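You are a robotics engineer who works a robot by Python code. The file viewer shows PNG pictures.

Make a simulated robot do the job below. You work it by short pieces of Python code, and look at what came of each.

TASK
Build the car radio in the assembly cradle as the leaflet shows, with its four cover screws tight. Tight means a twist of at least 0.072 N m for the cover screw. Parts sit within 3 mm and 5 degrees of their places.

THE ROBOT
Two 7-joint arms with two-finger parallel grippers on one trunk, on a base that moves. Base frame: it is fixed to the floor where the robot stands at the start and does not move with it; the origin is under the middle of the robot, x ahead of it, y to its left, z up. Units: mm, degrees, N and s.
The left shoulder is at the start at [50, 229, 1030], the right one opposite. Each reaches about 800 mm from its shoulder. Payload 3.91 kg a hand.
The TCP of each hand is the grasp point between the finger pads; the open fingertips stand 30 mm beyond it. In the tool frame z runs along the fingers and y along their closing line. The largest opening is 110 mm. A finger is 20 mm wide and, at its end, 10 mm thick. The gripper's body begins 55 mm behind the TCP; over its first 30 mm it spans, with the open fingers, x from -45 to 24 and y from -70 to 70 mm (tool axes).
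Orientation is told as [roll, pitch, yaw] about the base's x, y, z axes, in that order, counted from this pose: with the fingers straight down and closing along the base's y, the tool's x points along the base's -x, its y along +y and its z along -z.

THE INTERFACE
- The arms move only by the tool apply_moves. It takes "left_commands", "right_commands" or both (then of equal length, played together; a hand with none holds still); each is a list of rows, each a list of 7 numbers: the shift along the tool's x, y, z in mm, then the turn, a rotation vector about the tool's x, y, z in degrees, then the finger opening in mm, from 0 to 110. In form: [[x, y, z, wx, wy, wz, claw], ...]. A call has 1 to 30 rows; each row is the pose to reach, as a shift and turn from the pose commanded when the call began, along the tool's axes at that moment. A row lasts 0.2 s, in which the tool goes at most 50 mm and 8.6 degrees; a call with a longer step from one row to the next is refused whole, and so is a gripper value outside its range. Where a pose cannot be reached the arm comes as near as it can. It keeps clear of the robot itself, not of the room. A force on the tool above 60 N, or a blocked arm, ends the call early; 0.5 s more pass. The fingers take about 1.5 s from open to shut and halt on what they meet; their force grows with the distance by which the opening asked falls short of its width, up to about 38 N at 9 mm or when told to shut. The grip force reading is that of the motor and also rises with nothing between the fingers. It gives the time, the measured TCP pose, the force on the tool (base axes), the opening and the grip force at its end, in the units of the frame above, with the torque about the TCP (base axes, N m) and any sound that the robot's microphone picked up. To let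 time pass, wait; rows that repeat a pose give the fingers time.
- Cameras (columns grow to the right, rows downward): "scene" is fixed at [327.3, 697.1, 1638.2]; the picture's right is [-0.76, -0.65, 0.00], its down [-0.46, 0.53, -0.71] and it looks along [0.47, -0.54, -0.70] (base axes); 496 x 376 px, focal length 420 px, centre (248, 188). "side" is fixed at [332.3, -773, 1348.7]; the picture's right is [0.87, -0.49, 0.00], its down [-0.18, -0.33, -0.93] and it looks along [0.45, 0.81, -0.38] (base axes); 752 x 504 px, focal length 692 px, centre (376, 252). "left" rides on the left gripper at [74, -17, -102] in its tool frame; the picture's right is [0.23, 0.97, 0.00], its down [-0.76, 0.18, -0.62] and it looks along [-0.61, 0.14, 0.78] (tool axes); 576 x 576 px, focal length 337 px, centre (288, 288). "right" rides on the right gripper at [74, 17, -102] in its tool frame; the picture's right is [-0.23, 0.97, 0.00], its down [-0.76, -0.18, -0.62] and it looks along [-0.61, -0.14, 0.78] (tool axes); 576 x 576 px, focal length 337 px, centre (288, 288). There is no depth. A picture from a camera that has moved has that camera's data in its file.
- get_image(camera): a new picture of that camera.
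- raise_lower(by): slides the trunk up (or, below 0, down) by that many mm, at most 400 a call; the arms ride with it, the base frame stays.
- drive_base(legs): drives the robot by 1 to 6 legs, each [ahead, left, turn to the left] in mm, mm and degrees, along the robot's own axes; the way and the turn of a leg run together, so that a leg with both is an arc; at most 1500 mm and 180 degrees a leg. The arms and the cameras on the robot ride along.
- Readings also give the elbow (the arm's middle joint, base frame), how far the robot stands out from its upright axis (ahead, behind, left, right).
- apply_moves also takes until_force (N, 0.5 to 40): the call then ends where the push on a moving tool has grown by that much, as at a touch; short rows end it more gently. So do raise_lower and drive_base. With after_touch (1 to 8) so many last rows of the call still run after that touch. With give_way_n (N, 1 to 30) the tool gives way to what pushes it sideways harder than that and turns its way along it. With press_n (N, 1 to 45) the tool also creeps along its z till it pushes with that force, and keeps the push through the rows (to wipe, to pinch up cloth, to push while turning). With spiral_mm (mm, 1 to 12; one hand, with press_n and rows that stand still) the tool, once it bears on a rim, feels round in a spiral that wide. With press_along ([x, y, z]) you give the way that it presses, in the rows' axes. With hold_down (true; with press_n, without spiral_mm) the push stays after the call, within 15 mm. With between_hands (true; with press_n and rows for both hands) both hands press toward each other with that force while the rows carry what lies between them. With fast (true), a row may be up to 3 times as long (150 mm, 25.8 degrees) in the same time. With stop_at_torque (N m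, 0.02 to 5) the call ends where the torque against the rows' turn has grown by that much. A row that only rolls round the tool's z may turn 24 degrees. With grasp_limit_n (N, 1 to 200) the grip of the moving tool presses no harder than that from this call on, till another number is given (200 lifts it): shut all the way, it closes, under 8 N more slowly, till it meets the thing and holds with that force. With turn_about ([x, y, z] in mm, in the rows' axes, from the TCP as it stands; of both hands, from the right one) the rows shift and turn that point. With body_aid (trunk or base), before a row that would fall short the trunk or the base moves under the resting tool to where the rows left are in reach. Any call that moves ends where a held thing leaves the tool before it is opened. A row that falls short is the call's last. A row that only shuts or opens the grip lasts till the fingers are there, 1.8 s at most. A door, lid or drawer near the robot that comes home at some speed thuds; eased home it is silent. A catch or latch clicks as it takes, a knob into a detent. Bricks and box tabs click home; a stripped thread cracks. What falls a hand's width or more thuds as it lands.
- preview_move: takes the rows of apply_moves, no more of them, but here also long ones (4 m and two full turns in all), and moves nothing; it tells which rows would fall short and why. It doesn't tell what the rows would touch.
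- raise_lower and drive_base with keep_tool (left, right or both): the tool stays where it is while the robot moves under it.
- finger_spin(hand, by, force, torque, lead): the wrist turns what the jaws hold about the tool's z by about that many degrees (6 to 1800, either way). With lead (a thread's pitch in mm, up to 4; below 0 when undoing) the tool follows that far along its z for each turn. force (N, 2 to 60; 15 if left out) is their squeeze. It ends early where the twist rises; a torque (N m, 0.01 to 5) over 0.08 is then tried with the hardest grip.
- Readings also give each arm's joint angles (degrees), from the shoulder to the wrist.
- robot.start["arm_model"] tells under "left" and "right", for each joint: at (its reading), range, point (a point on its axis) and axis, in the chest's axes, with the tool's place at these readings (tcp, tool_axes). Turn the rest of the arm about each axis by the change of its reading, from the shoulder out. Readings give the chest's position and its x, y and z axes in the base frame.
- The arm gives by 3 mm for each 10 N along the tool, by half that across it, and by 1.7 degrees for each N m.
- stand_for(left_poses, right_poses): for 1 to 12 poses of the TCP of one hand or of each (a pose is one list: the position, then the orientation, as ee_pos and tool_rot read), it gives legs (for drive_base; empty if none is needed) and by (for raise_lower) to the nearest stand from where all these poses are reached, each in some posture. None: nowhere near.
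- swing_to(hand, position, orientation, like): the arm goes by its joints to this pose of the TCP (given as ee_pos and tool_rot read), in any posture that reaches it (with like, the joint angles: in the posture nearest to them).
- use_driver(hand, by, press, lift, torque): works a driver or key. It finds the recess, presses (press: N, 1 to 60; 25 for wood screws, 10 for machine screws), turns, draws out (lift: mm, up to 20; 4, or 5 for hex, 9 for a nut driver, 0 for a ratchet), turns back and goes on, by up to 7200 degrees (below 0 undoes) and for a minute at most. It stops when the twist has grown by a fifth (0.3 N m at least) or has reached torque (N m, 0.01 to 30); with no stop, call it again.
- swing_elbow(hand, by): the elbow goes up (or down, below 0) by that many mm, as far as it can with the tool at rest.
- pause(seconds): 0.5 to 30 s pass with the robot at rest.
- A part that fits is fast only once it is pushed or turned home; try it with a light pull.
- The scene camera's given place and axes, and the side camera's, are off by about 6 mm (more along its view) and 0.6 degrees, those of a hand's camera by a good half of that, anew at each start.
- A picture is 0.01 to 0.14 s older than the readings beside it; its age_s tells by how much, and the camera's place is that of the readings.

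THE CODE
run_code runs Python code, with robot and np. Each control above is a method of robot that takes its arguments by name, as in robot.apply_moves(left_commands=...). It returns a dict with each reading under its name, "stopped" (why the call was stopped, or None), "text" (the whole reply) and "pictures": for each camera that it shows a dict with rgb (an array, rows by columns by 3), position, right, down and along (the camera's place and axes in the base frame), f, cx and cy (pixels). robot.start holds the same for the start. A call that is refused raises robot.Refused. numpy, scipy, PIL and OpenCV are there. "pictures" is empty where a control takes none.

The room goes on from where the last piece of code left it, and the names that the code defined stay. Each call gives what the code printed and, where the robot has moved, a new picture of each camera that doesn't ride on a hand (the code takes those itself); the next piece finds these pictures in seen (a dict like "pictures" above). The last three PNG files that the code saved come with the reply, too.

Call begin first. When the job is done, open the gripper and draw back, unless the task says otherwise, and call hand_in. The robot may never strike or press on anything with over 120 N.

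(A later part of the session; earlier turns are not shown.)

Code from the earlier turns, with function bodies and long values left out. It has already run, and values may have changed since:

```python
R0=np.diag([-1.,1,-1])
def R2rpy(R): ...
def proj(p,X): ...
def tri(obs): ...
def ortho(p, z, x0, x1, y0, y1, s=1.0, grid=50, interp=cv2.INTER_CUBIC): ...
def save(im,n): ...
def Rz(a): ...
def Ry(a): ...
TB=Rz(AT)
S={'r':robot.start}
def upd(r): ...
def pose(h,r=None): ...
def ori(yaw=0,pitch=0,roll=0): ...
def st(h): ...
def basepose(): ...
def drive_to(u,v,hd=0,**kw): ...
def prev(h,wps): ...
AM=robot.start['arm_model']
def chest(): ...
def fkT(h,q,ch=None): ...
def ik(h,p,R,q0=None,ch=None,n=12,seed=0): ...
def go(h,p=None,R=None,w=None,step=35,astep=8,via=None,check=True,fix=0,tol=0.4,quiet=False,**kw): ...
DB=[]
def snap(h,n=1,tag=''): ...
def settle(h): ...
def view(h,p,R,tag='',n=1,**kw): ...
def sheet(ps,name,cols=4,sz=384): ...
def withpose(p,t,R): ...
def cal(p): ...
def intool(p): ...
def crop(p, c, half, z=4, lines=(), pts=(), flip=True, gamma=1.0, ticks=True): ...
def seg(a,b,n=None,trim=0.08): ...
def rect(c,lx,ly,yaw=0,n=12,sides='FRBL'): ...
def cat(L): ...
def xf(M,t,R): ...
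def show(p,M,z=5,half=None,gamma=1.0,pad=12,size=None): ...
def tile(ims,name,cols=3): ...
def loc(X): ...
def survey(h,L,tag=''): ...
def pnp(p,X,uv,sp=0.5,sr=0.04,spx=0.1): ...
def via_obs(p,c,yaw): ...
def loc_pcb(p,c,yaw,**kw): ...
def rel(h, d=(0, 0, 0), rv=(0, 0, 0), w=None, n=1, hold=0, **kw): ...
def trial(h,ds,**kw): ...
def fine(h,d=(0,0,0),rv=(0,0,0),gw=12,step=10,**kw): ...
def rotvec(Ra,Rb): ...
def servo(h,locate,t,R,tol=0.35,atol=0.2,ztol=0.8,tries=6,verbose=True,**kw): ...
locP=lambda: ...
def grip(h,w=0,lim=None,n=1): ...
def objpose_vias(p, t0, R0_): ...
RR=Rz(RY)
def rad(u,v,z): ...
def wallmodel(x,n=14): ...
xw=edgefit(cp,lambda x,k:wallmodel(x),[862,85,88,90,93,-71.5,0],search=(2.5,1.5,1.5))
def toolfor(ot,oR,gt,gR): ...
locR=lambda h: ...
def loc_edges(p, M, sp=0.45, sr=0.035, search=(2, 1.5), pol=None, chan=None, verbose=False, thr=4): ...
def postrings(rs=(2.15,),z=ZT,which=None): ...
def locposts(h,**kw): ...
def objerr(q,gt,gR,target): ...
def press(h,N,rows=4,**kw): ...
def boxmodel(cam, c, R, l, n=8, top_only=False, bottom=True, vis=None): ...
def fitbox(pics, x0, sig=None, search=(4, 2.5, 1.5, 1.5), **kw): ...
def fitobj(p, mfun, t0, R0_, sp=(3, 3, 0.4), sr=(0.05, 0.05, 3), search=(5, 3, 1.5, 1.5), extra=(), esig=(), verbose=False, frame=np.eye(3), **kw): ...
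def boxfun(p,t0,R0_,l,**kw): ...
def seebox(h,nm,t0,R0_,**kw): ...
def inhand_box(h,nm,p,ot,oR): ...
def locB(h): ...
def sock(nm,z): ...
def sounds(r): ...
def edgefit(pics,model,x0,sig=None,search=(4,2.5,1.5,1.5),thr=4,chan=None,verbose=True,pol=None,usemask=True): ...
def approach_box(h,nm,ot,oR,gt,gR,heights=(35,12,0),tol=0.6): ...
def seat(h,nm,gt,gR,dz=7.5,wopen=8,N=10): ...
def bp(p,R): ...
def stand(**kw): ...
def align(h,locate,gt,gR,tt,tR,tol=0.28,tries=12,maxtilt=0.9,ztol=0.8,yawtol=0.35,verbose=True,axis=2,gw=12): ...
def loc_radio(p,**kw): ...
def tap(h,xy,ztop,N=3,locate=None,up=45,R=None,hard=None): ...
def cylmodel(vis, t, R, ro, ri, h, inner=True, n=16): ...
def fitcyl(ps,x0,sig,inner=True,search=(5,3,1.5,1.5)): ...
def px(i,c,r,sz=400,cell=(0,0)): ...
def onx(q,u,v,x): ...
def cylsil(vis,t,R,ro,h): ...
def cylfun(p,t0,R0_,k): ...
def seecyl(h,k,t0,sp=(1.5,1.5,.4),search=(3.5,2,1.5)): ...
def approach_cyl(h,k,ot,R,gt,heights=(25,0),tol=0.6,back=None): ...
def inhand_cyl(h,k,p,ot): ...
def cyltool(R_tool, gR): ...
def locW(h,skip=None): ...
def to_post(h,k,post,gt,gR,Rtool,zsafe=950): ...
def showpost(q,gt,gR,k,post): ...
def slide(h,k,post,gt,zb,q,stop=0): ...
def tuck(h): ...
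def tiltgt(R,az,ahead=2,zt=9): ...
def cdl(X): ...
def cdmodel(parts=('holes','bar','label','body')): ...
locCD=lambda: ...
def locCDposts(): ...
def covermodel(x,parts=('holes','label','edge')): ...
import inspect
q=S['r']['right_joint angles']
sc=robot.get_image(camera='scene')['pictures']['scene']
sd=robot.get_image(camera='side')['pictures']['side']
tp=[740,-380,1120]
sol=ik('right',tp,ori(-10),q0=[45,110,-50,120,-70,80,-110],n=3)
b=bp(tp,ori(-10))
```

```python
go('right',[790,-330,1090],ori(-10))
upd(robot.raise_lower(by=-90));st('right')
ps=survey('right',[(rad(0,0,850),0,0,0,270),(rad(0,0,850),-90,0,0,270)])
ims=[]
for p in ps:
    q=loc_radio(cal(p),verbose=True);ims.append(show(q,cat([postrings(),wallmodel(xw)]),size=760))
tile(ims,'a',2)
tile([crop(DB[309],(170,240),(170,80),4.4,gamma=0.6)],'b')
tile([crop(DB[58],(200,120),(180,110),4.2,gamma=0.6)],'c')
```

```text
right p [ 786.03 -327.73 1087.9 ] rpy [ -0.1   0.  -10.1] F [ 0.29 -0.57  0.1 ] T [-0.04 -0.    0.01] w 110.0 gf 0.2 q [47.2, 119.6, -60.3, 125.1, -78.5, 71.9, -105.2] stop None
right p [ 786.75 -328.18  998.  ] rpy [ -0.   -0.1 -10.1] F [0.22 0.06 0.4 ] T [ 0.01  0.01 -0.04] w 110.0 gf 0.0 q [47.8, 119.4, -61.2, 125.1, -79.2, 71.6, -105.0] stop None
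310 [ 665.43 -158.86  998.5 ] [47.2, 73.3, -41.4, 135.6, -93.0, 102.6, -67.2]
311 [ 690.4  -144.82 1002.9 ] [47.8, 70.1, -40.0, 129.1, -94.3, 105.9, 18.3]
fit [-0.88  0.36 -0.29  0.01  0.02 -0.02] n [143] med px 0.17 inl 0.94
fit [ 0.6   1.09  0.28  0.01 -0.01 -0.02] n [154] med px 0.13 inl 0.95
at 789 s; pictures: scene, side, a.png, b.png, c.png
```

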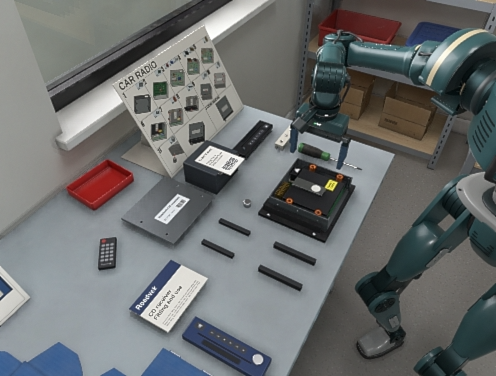

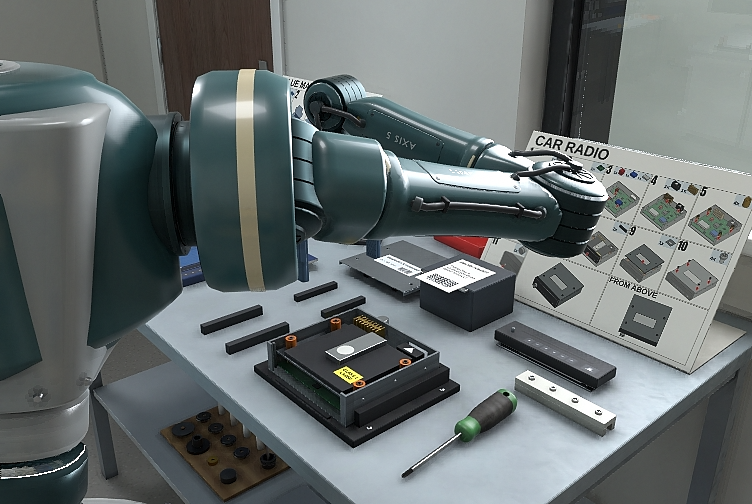

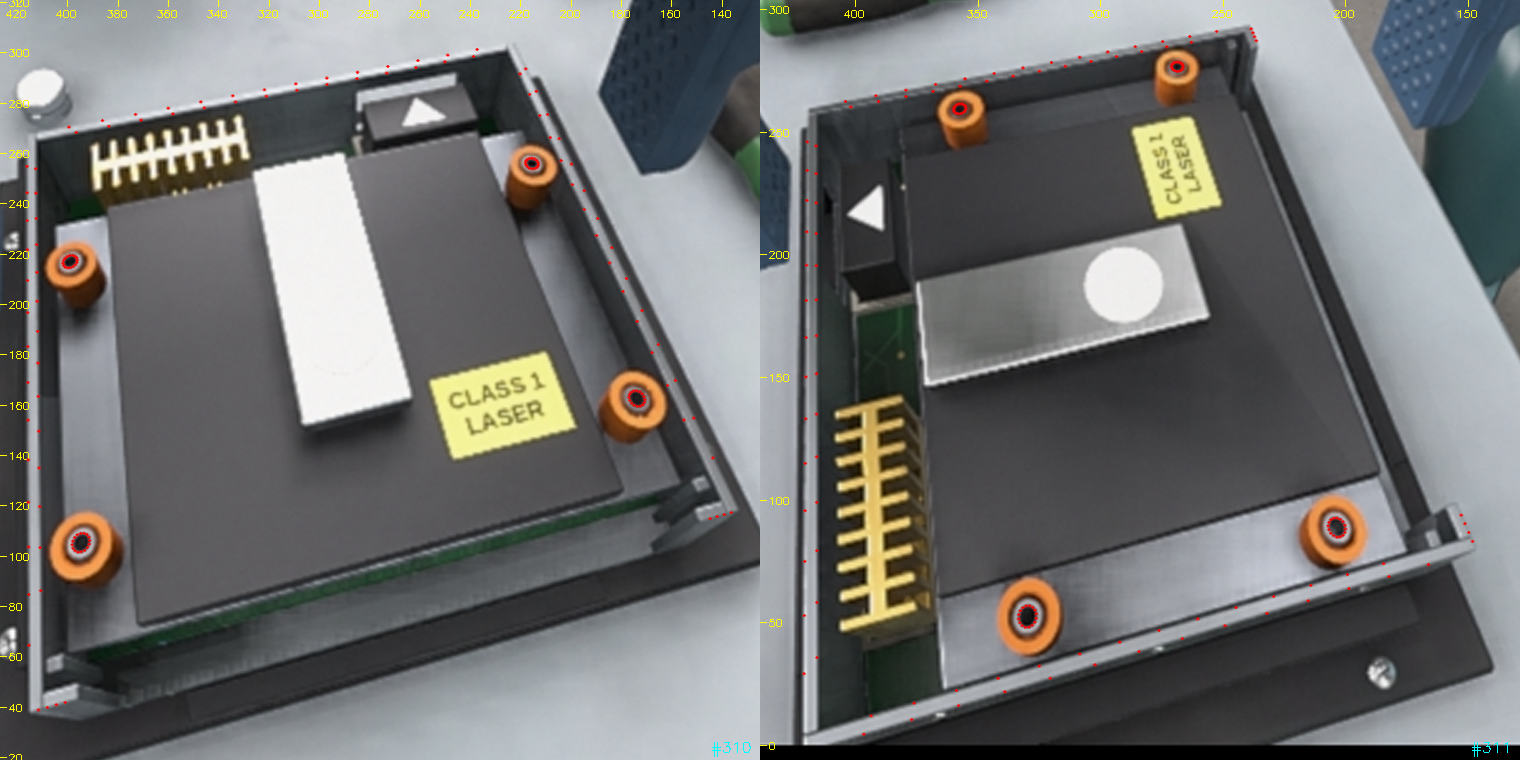

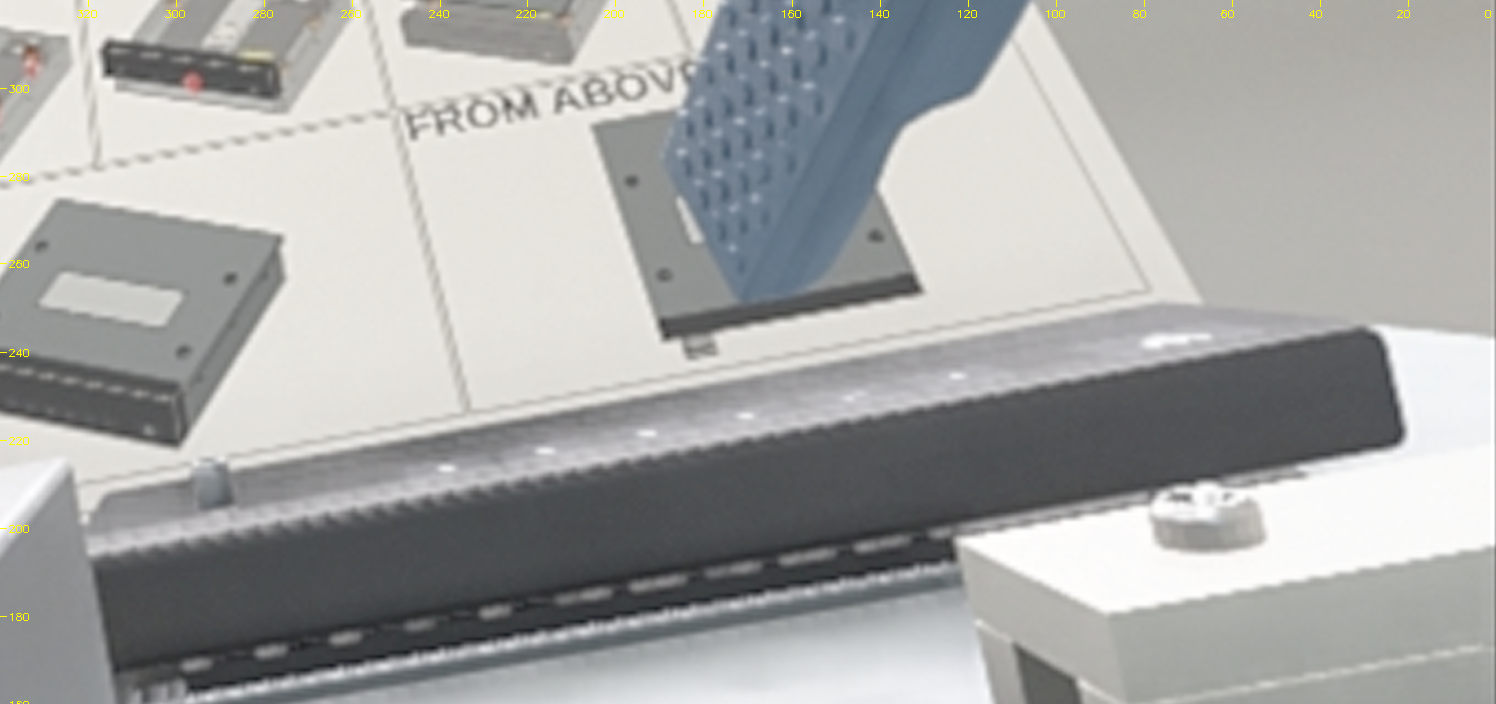

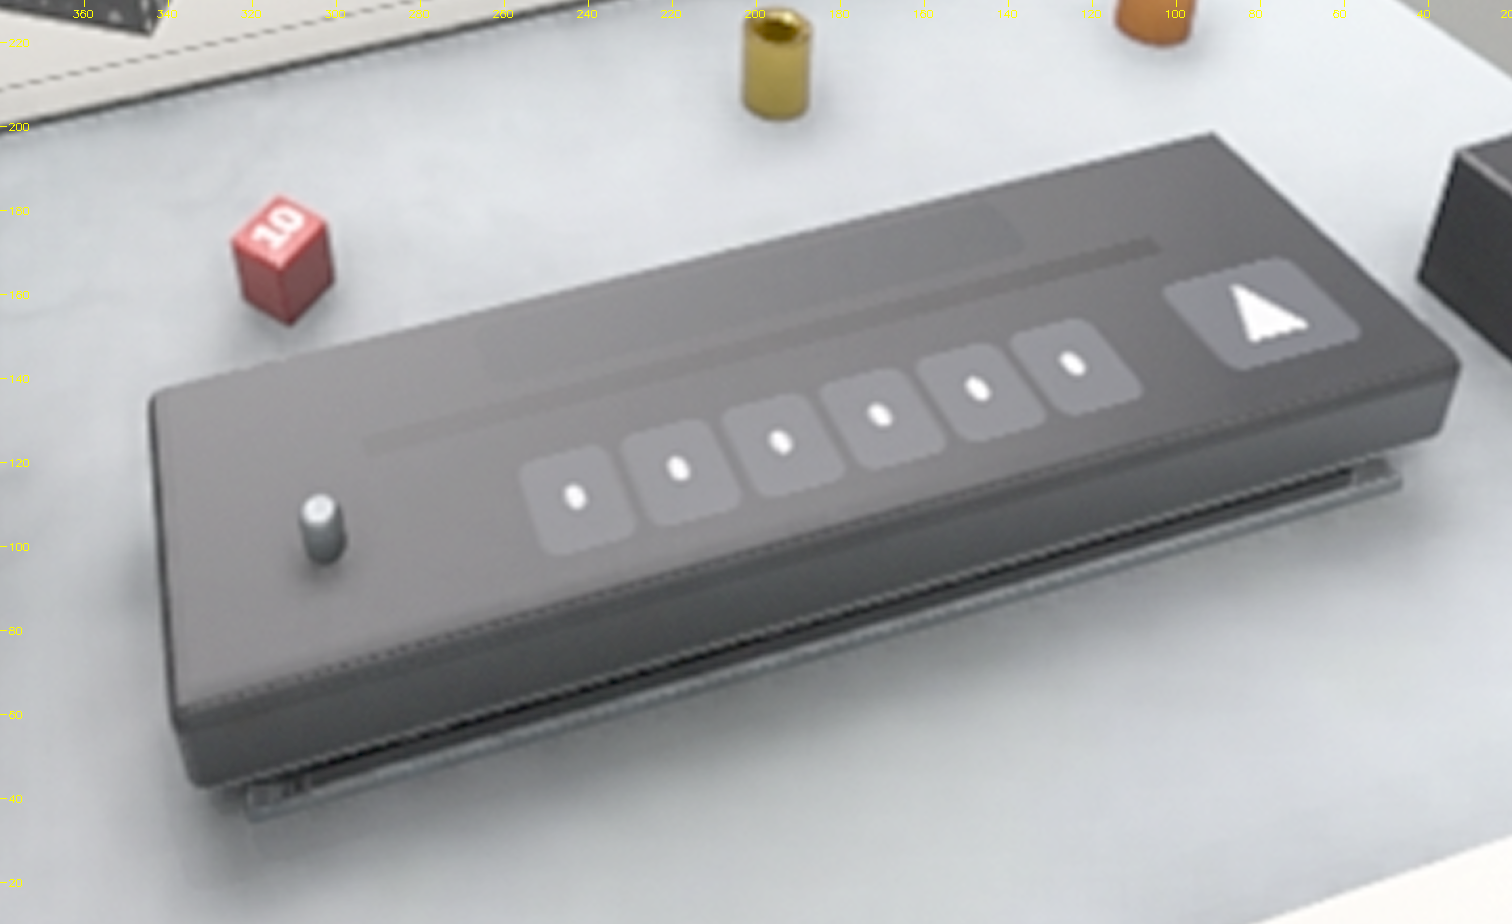

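```python
ims=[ortho(cal(i),825,920,990,-410,-210,3.8,10) for i in (306,307,308,58,55,61)]
tile(ims,'a',2)
for i in (306,307,308,58,55,61,309): print(i,cal(i)['position'])
```

```text
306 [ 856.72 -291.09 1077.65]
307 [ 972.37 -214.97 1076.92]
308 [1056.08 -329.44 1075.45]
58 [ 825.79 -243.58 1002.78]
55 [ 774.63 -382.31 1020.32]
61 [ 835.89 -192.97 1006.12]
309 [ 727.54 -261.18  866.02]
at 789 s; pictures: a.png
```

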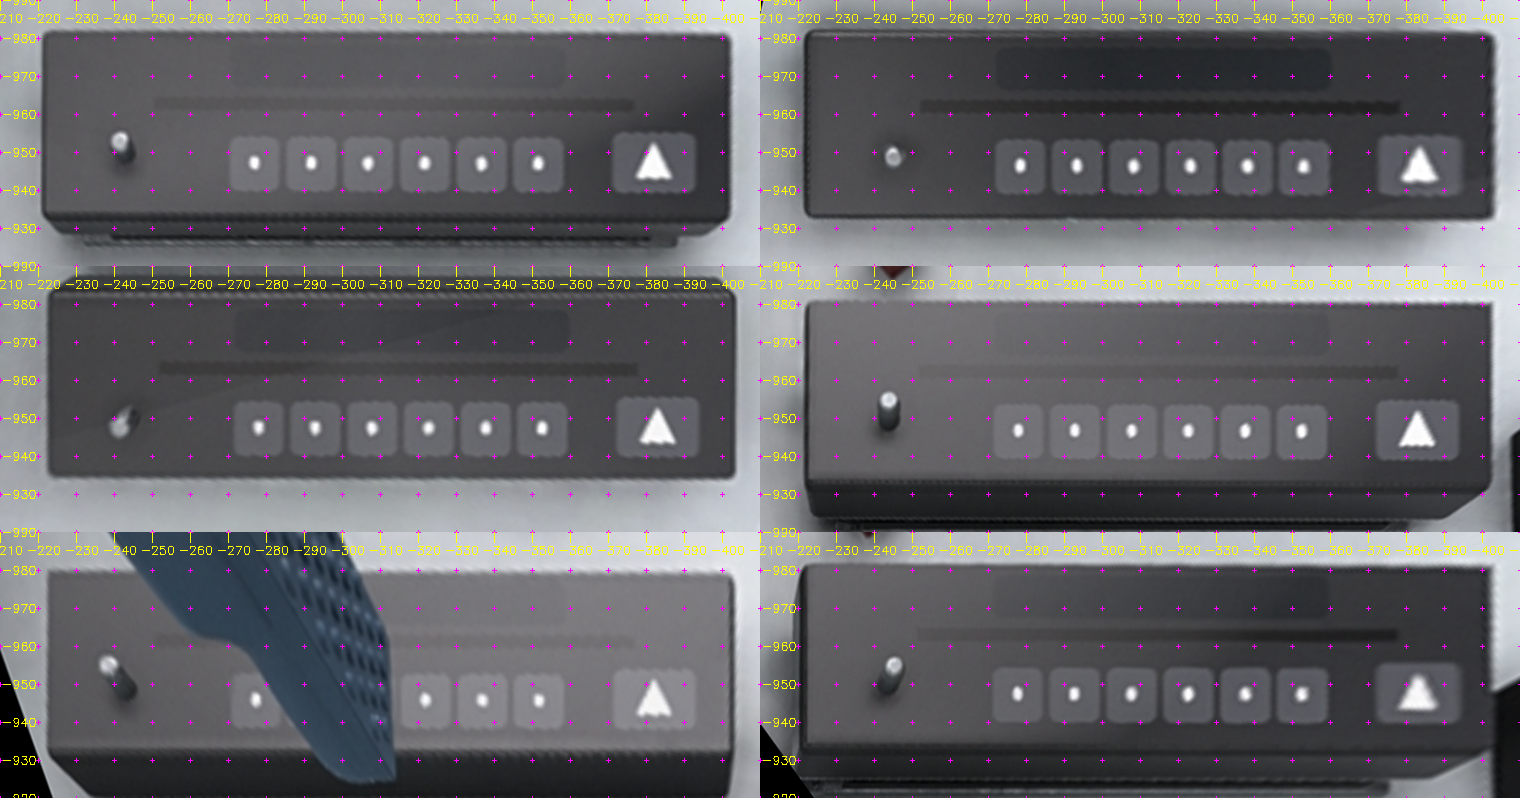

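```python
from scipy import ndimage as ndi
def blob(p,X,rad_=4,sign=1):
    uv=proj(p,X);g=p['rgb'].astype(float).mean(2)*sign
    for it in range(3):
        u0,v0=int(round(uv[0]-.5)),int(round(uv[1]-.5))
        w=g[v0-rad_:v0+rad_+1,u0-rad_:u0+rad_+1];w=np.clip(w-(np.median(w)+0.25*(w.max()-np.median(w))),0,None)
        yy,xx=np.mgrid[-rad_:rad_+1,-rad_:rad_+1]
        uv=np.array([u0+.5+(w*xx).sum()/w.sum(),v0+.5+(w*yy).sum()/w.sum()])
    return uv
ids=(306,307,308,58,61);P=[cal(i) for i in ids]
for k in range(6):
    X=np.array([947,-277.7-15*k,825.])
    Xt,res=tri([(p,*blob(p,X)) for p in P]);print(Xt,res)
def fpface(x):
    return rect([x[0],x[1],x[2]],x[3],x[4],x[5],16)
for p in P:
    x=edgefit([p],lambda x,k:fpface(x),[957.3,-312.3,825,49.5,181.5,0],sig=[5,5,0.01,5,5,2],search=(2.5,1.5))
```

```text
[ 946.99 -277.84  825.13] [[-1.2, 0.1], [0.5, -1.1], [-0.1, 0.7], [0.5, 0.5], [-0.5, -0.2]]
[ 946.97 -292.71  825.16] [[-1.1, 0.1], [0.5, -1.0], [-0.1, 0.7], [0.4, 0.5], [-0.4, -0.1]]
[ 946.84 -307.65  825.2 ] [[-1.1, 0.1], [0.6, -1.0], [-0.2, 0.7], [0.4, 0.5], [-0.5, -0.2]]
[ 946.9  -322.59  825.13] [[-1.1, 0.1], [0.5, -0.9], [-0.2, 0.7], [0.4, 0.5], [-0.4, -0.2]]
[ 946.85 -337.6   825.09] [[-1.1, 0.3], [0.5, -0.9], [-0.2, 0.8], [0.4, 0.4], [-0.4, -0.3]]
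[ 946.83 -352.42  825.14] [[-1.1, 0.1], [0.6, -0.8], [-0.2, 0.8], [0.5, 0.5], [-0.4, -0.3]]
fit [ 956.54 -311.65  825.     50.25  181.44   -0.2 ] n [64] med px 0.05 inl 1.00
fit [ 957.14 -312.45  825.     49.84  181.85   -0.17] n [64] med px 0.06 inl 1.00
fit [ 958.47 -313.08  825.     49.02  181.27   -0.09] n [64] med px 0.07 inl 1.00
fit [ 957.12 -312.13  825.     46.97  181.     -0.22] n [61] med px 0.04 inl 1.00
fit [ 957.03 -312.6   825.     48.77  180.24   -0.18] n [64] med px 0.09 inl 0.89
at 789 s; pictures: none, as the robot has not moved
```

```python
FP0=np.array([957.0,-312.3,825.1]);FR0=Rz(-0.12)@Ry(90)
print(FR0)
DOT=np.array([[0,34.65-14.93*k,-10.1] for k in range(6)])
print(DOT@FR0.T+FP0)
Rg=ori(-90.12)
stand(right=[([957,-352,841],Rg),([957,-352,960],Rg)])
try:
    go('right',[930,-340,960],Rg,w=70)
    prev('right',[([957,-352,900],Rg),([957,-352,841],Rg)])
except RuntimeError as e: print(e)
```

```text
[[ 0.  0.  1.]
 [-0.  1. -0.]
 [-1.  0.  0.]]
[[ 946.97 -277.63  825.1 ]
 [ 946.94 -292.56  825.1 ]
 [ 946.91 -307.49  825.1 ]
 [ 946.88 -322.42  825.1 ]
 [ 946.85 -337.35  825.1 ]
 [ 946.82 -352.28  825.1 ]]
legs: [] by: -100.0 -> [ 253.33 -255.82   56.  ]
right p [ 928.79 -336.62  961.7 ] rpy [ -0.4   0.2 -90. ] F [-1.23  0.96 -0.1 ] T [-0.01  0.01  0.  ] w 69.9 gf 0.1 q [37.2, 102.2, -53.0, 89.8, -79.6, 75.2, -44.6] stop None
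every row is in reach
at 791 s; pictures: scene, side
```

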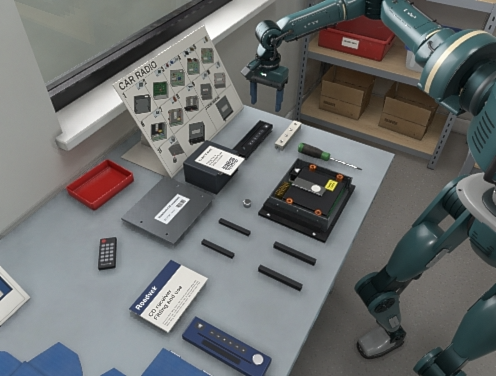

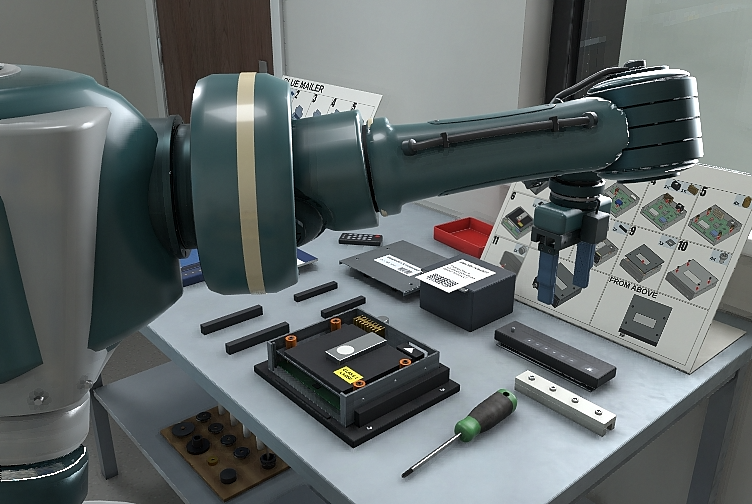

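```python
def fpmodel(t,R,parts=('face','dots')):
    L=[]
    C=[np.array([0,sy*90.6,sz*24.4]) for sy,sz in [(1,-1),(-1,-1),(-1,1),(1,1)]]
    if 'face' in parts: L+= [seg(C[i],C[(i+1)%4],24 if i%2==0 else 10) for i in range(4)]
    if 'dots' in parts:
        for d in DOT:
            a=np.linspace(0,2*np.pi,8,endpoint=False)
            L.append((d+np.c_[0*a,1.3*np.cos(a),1.6*np.sin(a)],np.c_[0*a,-np.sin(a),np.cos(a)]))
    return xf(cat(L),np.array(t,float),R)
go('right',[957,-352,880],Rg,via=[([957,-352,950],Rg)]);settle('right')
p=cal(snap('right'));q=loc_edges(p,fpmodel(FP0,FR0),sp=0.8,search=(4,2,1.5),verbose=True);print(q['t'],R2rpy(q['R']))
tile([show(q,fpmodel(FP0,FR0),size=900)],'a')
```

```text
right p [ 958.04 -353.95  876.1 ] rpy [  0.5   0.  -90. ] F [-1.25  0.35 -0.5 ] T [ 0.02  0.04 -0.05] w 69.9 gf 0.1 q [32.3, 93.8, -58.0, 78.0, -81.3, 65.4, -50.8] stop None
fit [-0.01  0.03  0.55 -0.01  0.   -0.01] n [90] med px 0.32 inl 0.67
[ 958.05 -353.07  877.32] [  0.56  -0.06 -89.97]
at 793 s; pictures: scene, side, a.png
```

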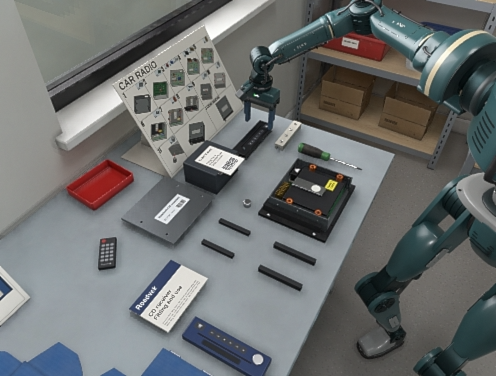

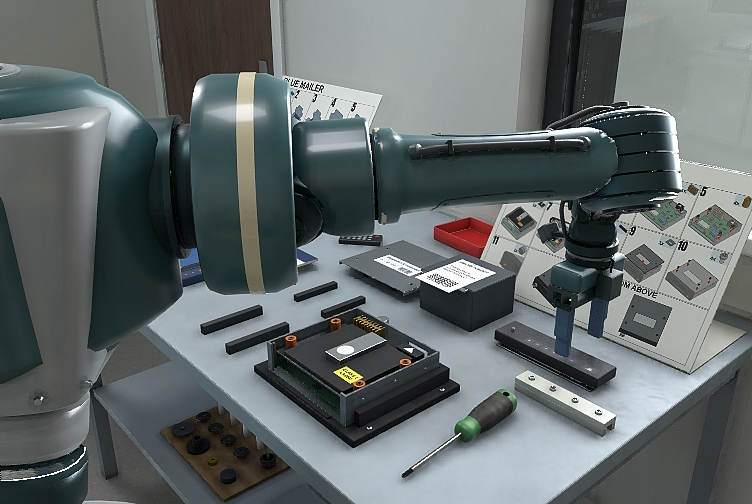

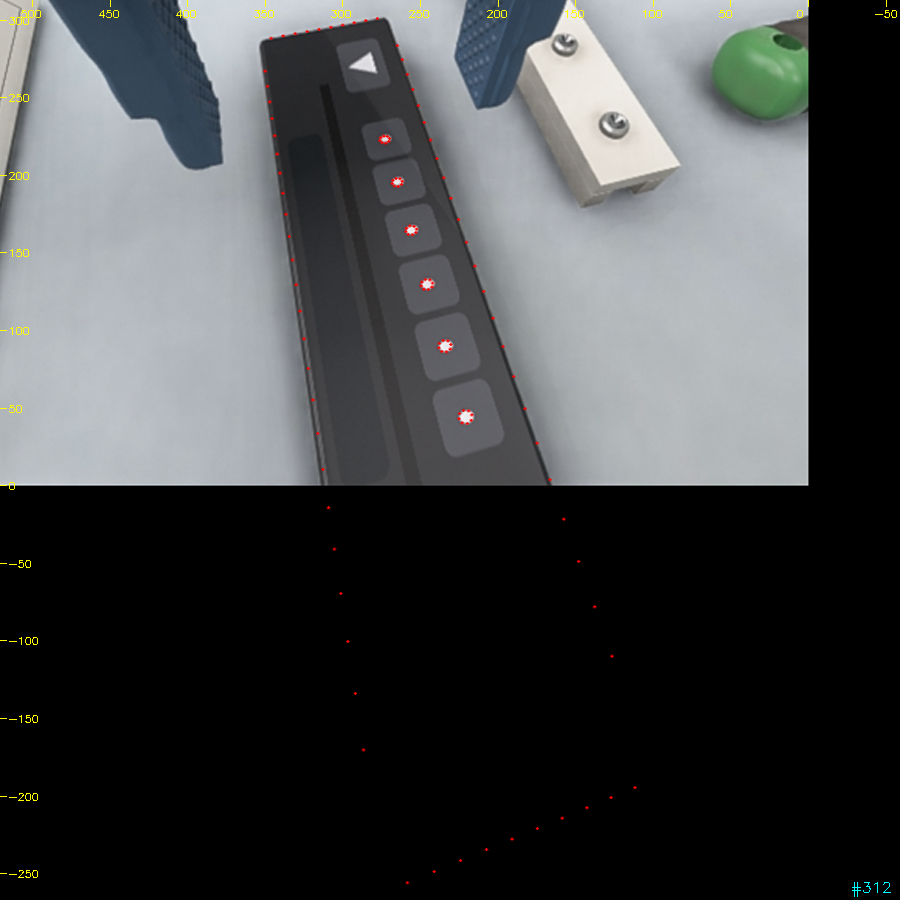

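```python
r=fine('right',np.array([957,-352.3,841])-q['t'],rotvec(q['R'],Rg),until_force=5);st('right')
p=cal(snap('right'));q=loc_edges(p,fpmodel(FP0,FR0),sp=0.8,search=(4,2,1.5),verbose=True);print(q['t'],R2rpy(q['R']))
if not r['stopped'] and abs(q['t'][0]-957)<2:
    grip('right',0,25,2)
    r=fine('right',(0,0,15),step=5);sounds(r);st('right')
    r=fine('right',(0,0,60),step=15);sounds(r);st('right')
    p=intool(snap('right'))
    t0=q['R'].T@(FP0-q['t']);R0_=q['R'].T@FR0
    gtR,gRR=fitobj(p,lambda t,R,e,k:fpmodel(t,R),t0,R0_,sp=(1.5,1.5,1),sr=(1,1,1),verbose=True)
    print(gtR,gRR)
    tile([show(p,S['M'],size=900)],'a')
```

```text
right p [ 957.91 -352.59  840.3 ] rpy [  0.   -0.3 -90.6] F [0.31 0.04 0.6 ] T [ 0.03 -0.01 -0.02] w 69.9 gf 0.1 q [30.4, 89.9, -59.4, 74.7, -82.1, 62.3, -50.9] stop None
fit [ 0.06 -0.18  0.39 -0.01  0.   -0.01] n [87] med px 0.27 inl 0.55
[ 957.35 -352.42  840.77] [  0.06  -0.28 -90.54]
right p [ 957.63 -352.44  840.3 ] rpy [ -0.2   0.1 -90.5] F [-0.53 -0.61 -0.1 ] T [ 0.05 -0.01 -0.01] w 50.0 gf 22.3 q [30.4, 90.0, -59.4, 74.5, -81.4, 62.2, -51.4] stop None
[]
right p [ 957.2  -353.06  855.7 ] rpy [ -0.2   0.  -90.5] F [ 0.18  0.37 -0.2 ] T [-0.05 -0.02 -0.01] w 50.0 gf 21.8 q [30.9, 91.5, -58.6, 75.9, -81.2, 63.7, -51.0] stop None
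[]
right p [ 957.45 -352.81  916.  ] rpy [ -0.2   0.1 -90.5] F [-0.43 -0.63  0.  ] T [0.01 0.02 0.02] w 50.0 gf 22.0 q [33.4, 96.8, -54.4, 80.1, -80.2, 70.8, -50.2] stop None
fit [-0.12  0.22 -0.73 -0.54  0.23  0.09] n [80] med px 0.27 inl 0.72
[40.07 -0.52 14.74] [[ 0.01  1.    0.01]
 [ 0.01 -0.01  1.  ]
 [ 1.   -0.01 -0.01]]
at 798 s; pictures: scene, side, a.png
```

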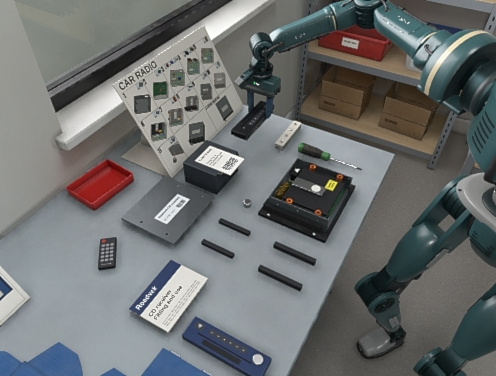

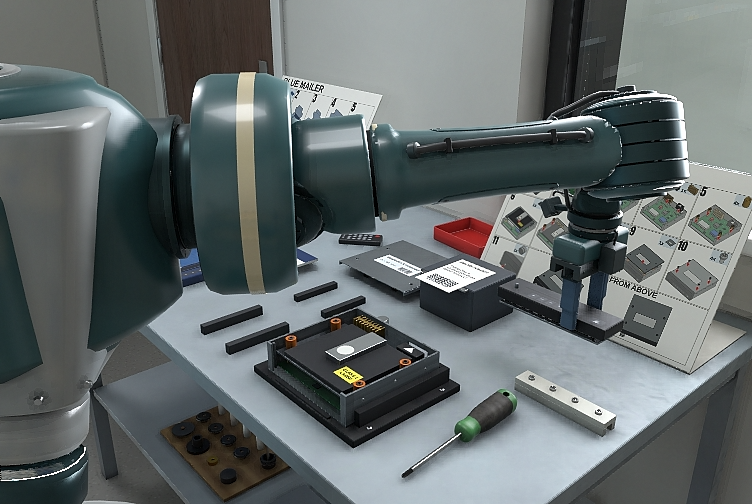

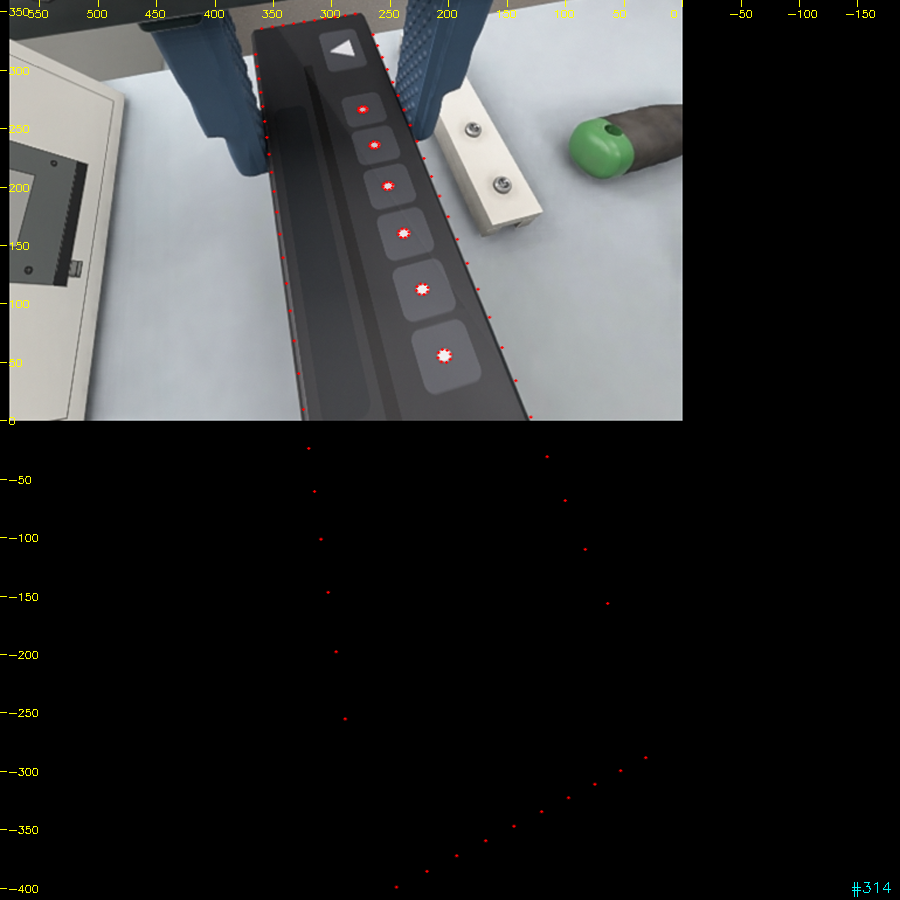

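```python
gLR=ori(90).T   # faceplate axes in the left tool frame (upright faceplate, left yaw 90)
gLt=ori(90).T@(np.zeros(3)-np.array([12,0,25+30-12.]))
print(gLt,gLR)
def chs(u,v,hd,z): return (np.array([u,v,z],float),Rz(hd))
ch=chs(200,-60,0,1200)
for psi,th in [(90,45),(70,45),(60,40),(90,30)]:
    Rh=Rz(psi)@Ry(th);th_=np.array([660,-60,1010.])
    for h,gt,gR,q0 in [('right',gtR,gRR,[45,100,-55,100,-85,80,-120]),('left',gLt,gLR,[78,67,-66,109,-90,103,-60])]:
        t,R=toolfor(th_,Rh,gt,gR);s=ik(h,t,R,q0=q0,ch=ch,n=1)
        print(psi,th,h,t.round(),R2rpy(R).round(),[(np.round(a),np.round(b)) for a,b in s])
t,R=toolfor(rad(-89,0,836),RR,gLt,gLR)
for c in [chs(200,-60,0,1200),chs(200,-160,0,1200),chs(180,-260,0,1200),chs(130,-160,0,1200)]:
    print(c[0],t.round(),[(np.round(a),np.round(b)) for a,b in ik('left',t,R,q0=[78,67,-66,109,-90,103,-60],ch=c,n=1)])
```

```text
[ 0. 12. 43.] [[-0. -1.  0.]
 [-1.  0.  0.]
 [ 0.  0. -1.]]
90 45 right [ 700.  -70. 1021.] [45. -0. -1.] [(array([  71.,   32.,  -71.,   90.,  -80.,   63., -129.]), array([ 511., -435., 1116.]))]
90 45 left [ 660.  -21. 1032.] [ 45.   0. 180.] [(array([ 72.,  41., -73., 102., -77.,  60.,  53.]), array([ 488.,  357., 1131.]))]
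70 45 right [ 694.  -83. 1021.] [ 45.  -0. -21.] [(array([ 72.,  38., -75., 104., -98.,  53., -98.]), array([ 494., -465., 1125.]))]
70 45 left [ 673.  -23. 1032.] [ 45.   0. 160.] [(array([ 77.,  33., -77.,  85., -62.,  73.,  26.]), array([ 515.,  322., 1143.]))]
60 40 right [ 689.  -90. 1020.] [ 50.  -0. -31.] [(array([  67.,   41.,  -73.,  111., -113.,   49.,  -81.]), array([ 478., -479., 1109.]))]
60 40 left [ 678.  -28. 1035.] [ 40.   0. 150.] [(array([ 81.,  27., -79.,  78., -62.,  81.,  19.]), array([ 531.,  293., 1158.]))]
90 30 right [ 700.  -73. 1018.] [60.  0. -1.] [(array([  59.,   33.,  -61.,   90.,  -73.,   57., -141.]), array([ 486., -445., 1071.]))]
90 30 left [ 660.  -28. 1041.] [ 30.   0. 180.] [(array([ 83.,  34., -79., 100., -82.,  70.,  63.]), array([ 515.,  328., 1169.]))]
[ 200.  -60. 1200.] [ 609. -164.  879.] [(array([  80.,   -5., -103.,   76.,  -97.,   76.,   -7.]), array([ 552.,  122., 1144.]))]
[ 200. -160. 1200.] [ 609. -164.  879.] [(array([  81.,   13., -103.,   94., -100.,   76.,   -7.]), array([ 552.,  121., 1147.]))]
[ 180. -260. 1200.] [ 609. -164.  879.] [(array([  75.,   31.,  -95.,  100., -105.,   80.,  -18.]), array([ 497.,  110., 1126.]))]
[ 130. -160. 1200.] [ 609. -164.  879.] [(array([  82.,    9., -103.,   76.,  -95.,   74.,  -21.]), array([ 486.,   98., 1152.]))]
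at 798 s; pictures: none, as the robot has not moved
```

```python
def tuck(h,w=None):
    b=basepose();s_=1 if h=='left' else -1
    t=np.array([b[0],b[1],0])+Rz(b[2])@[420,s_*330,0]+[0,0,1040]
    p0,_=pose(h);return go(h,t,ori(b[2]+s_*20),via=[([p0[0],p0[1],max(p0[2],990)],None)],w=w)
tuck('right')
drive_to(200,-255,56);drive_to(*basepose()[:2],0);drive_to(200,-20,0)
st('right');st('left');print(chest()[0])
```

```text
right p [ 759.32  -91.9  1039.9 ] rpy [-0.1  0.  36.1] F [-1.22 -0.47 -1.3 ] T [ 0.03 -0.02  0.  ] w 50.0 gf 22.2 q [67.9, 63.8, -52.5, 109.4, -93.7, 109.6, -118.5] stop None
base [ 200.56 -253.95   55.8 ] None
base [ 200.93 -256.17    2.3 ] None
base [196.59 -12.61  -0.4 ] None
right p [ 617.13 -345.29 1039.4 ] rpy [ -0.1  -0.2 -20.3] F [ 0.41 -1.   -1.3 ] T [-0.01 -0.04  0.02] w 50.0 gf 22.6 q [67.8, 63.8, -52.5, 109.4, -93.7, 109.5, -118.4] stop None
left p [ 620.49  312.42 1037.8 ] rpy [ 0.3 -0.2 19.5] F [ 0.74 -0.35  0.1 ] T [0.02 0.01 0.04] w 30.1 gf 0.1 q [78.7, 67.1, -66.7, 109.3, -90.2, 103.7, -118.9] stop None
[ 200.97  -16.14 1175.5 ]
at 810 s; pictures: scene, side
```

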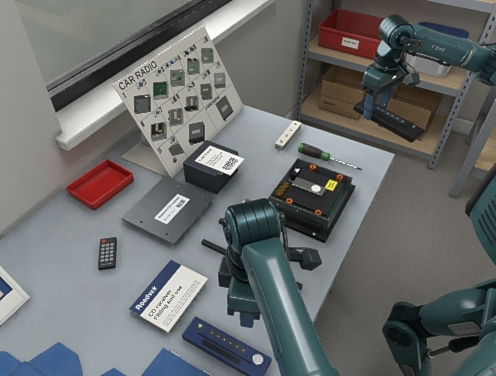

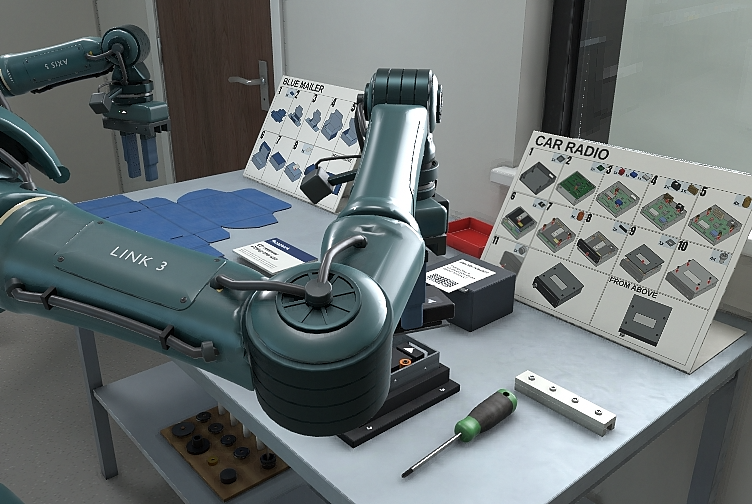

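```python
Rh=Rz(90)@Ry(40);th_=np.array([670,-20,980.])
t,R=toolfor(th_,Rh,gtR,gRR);print(t,R2rpy(R))
go('right',t,R)
tL,RL=toolfor(th_,Rh,gLt,gLR);print(tL,R2rpy(RL))
zF=Rh[:,2];xF=Rh[:,0];yF=Rh[:,1]
go('left',[650,250,1060],ori(100),w=60)
go('left',tL+zF*90+xF*15,RL)
settle('left');pl=snap('left');pr=snap('right')
sheet([pl,pr],'a',2,760)
```

```text
[709.94 -31.3  990.02] [49.51 -0.07 -0.61]
right p [708.01 -30.14 990.5 ] rpy [49.7  0.1 -0.7] F [-0.51  0.51 -1.1 ] T [ 0.01 -0.04  0.  ] w 50.0 gf 22.7 q [58.4, 27.2, -53.5, 87.6, -86.5, 70.0, -133.9] stop None
[ 670.     16.83 1005.23] [ 40.   0. 180.]
left p [ 649.42  250.48 1061.3 ] rpy [  0.1   0.3 100.3] F [-0.02 -0.1   0.8 ] T [-0.03 -0.03  0.02] w 59.6 gf 0.0 q [85.7, 55.2, -71.0, 103.9, -88.4, 105.4, -30.8] stop None
left p [ 670.07   85.24 1062.5 ] rpy [ 39.7   0.2 179.7] F [ 0.57 -0.22  0.3 ] T [ 0.01 -0.02  0.01] w 59.6 gf 0.0 q [75.7, 45.8, -65.2, 100.5, -73.1, 74.1, 51.5] stop None
at 818 s; pictures: scene, side, a.png
```

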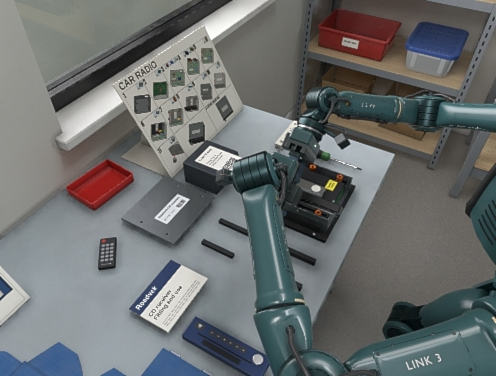

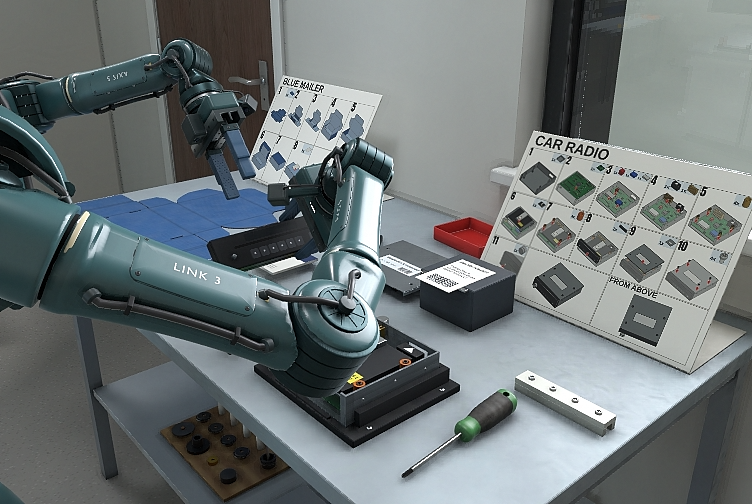

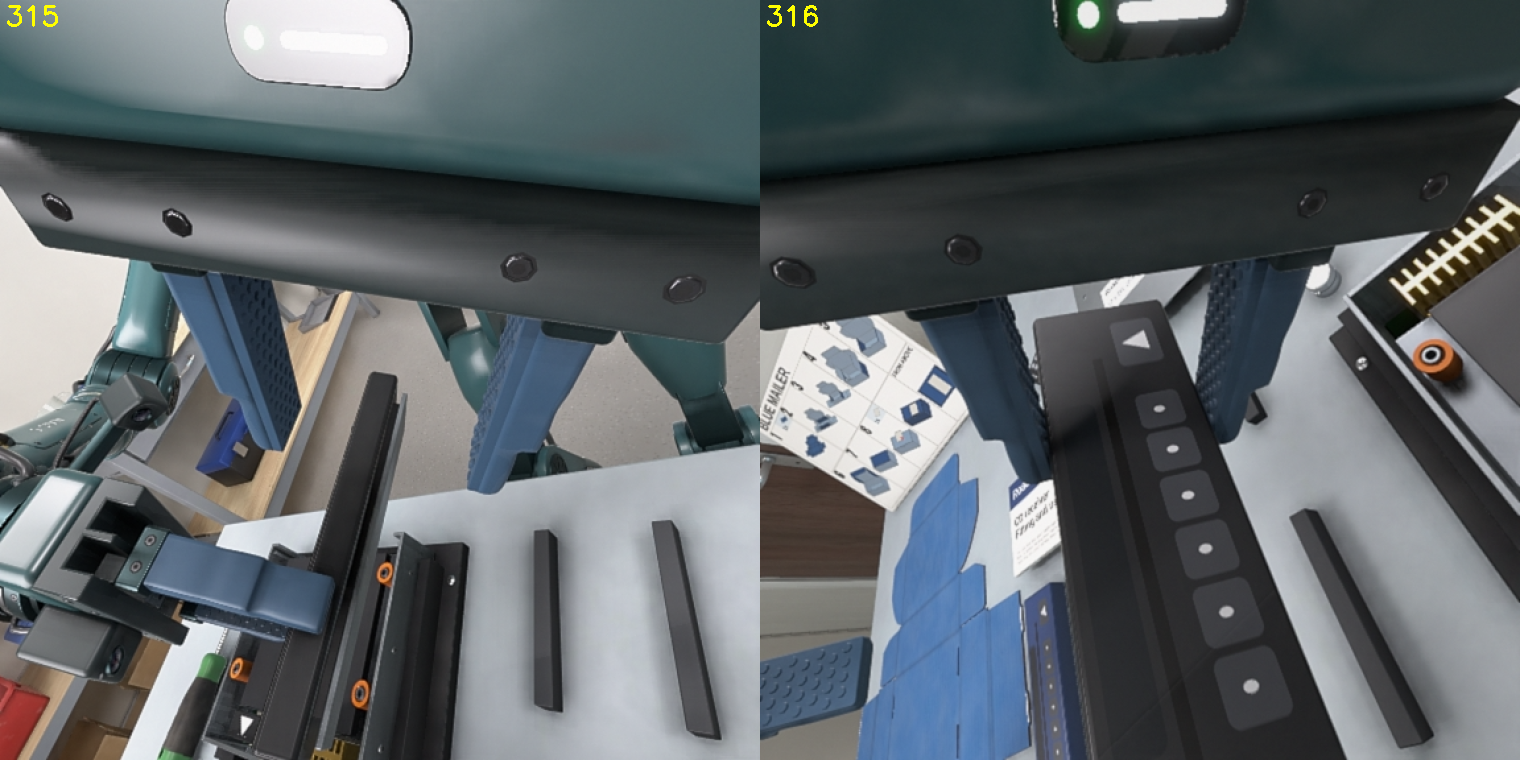

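```python
def fpworld():
    q=cal(snap('right'));return q['t']+q['R']@gtR,q['R']@gRR
L=[fpworld() for i in range(1)]
tF,RF=L[0];print(tF,R2rpy(RF@R0))
def inF(p):
    q=cal(p);return withpose(q,RF.T@(q['t']-tF),RF.T@q['R'])
def viewF(pF,rv=np.eye(3),w=None):
    # TCP at pF (faceplate frame), tool turned by rv (faceplate frame)
    t=tF+RF@np.array(pF,float);R=RF@rv@gLR.T
    return view('left',t,R,w=w,n=2)
V=[pl]
for pF,rv in [((30,120,75),np.eye(3)),((45,-30,85),np.eye(3)),((75,70,55),Ry(35)),((75,-30,55),Ry(35)),((90,60,10),Ry(70))]:
    try: V.append(viewF(pF,rv,w=100));print(V[-1]['id'],inF(V[-1])['position'])
    except RuntimeError as e: print(e)
sheet(V,'a',3,500)
```

```text
[668.44 -18.99 980.28] [ 0.13 39.93 89.97]
318 [ 48.02  46.12 177.75]
319 [  62.52 -105.75  188.79]
320 [147.94  -4.71 124.45]
321 [ 146.02 -107.54  127.78]
322 [193.38 -13.6   31.08]
at 827 s; pictures: scene, side, a.png
```

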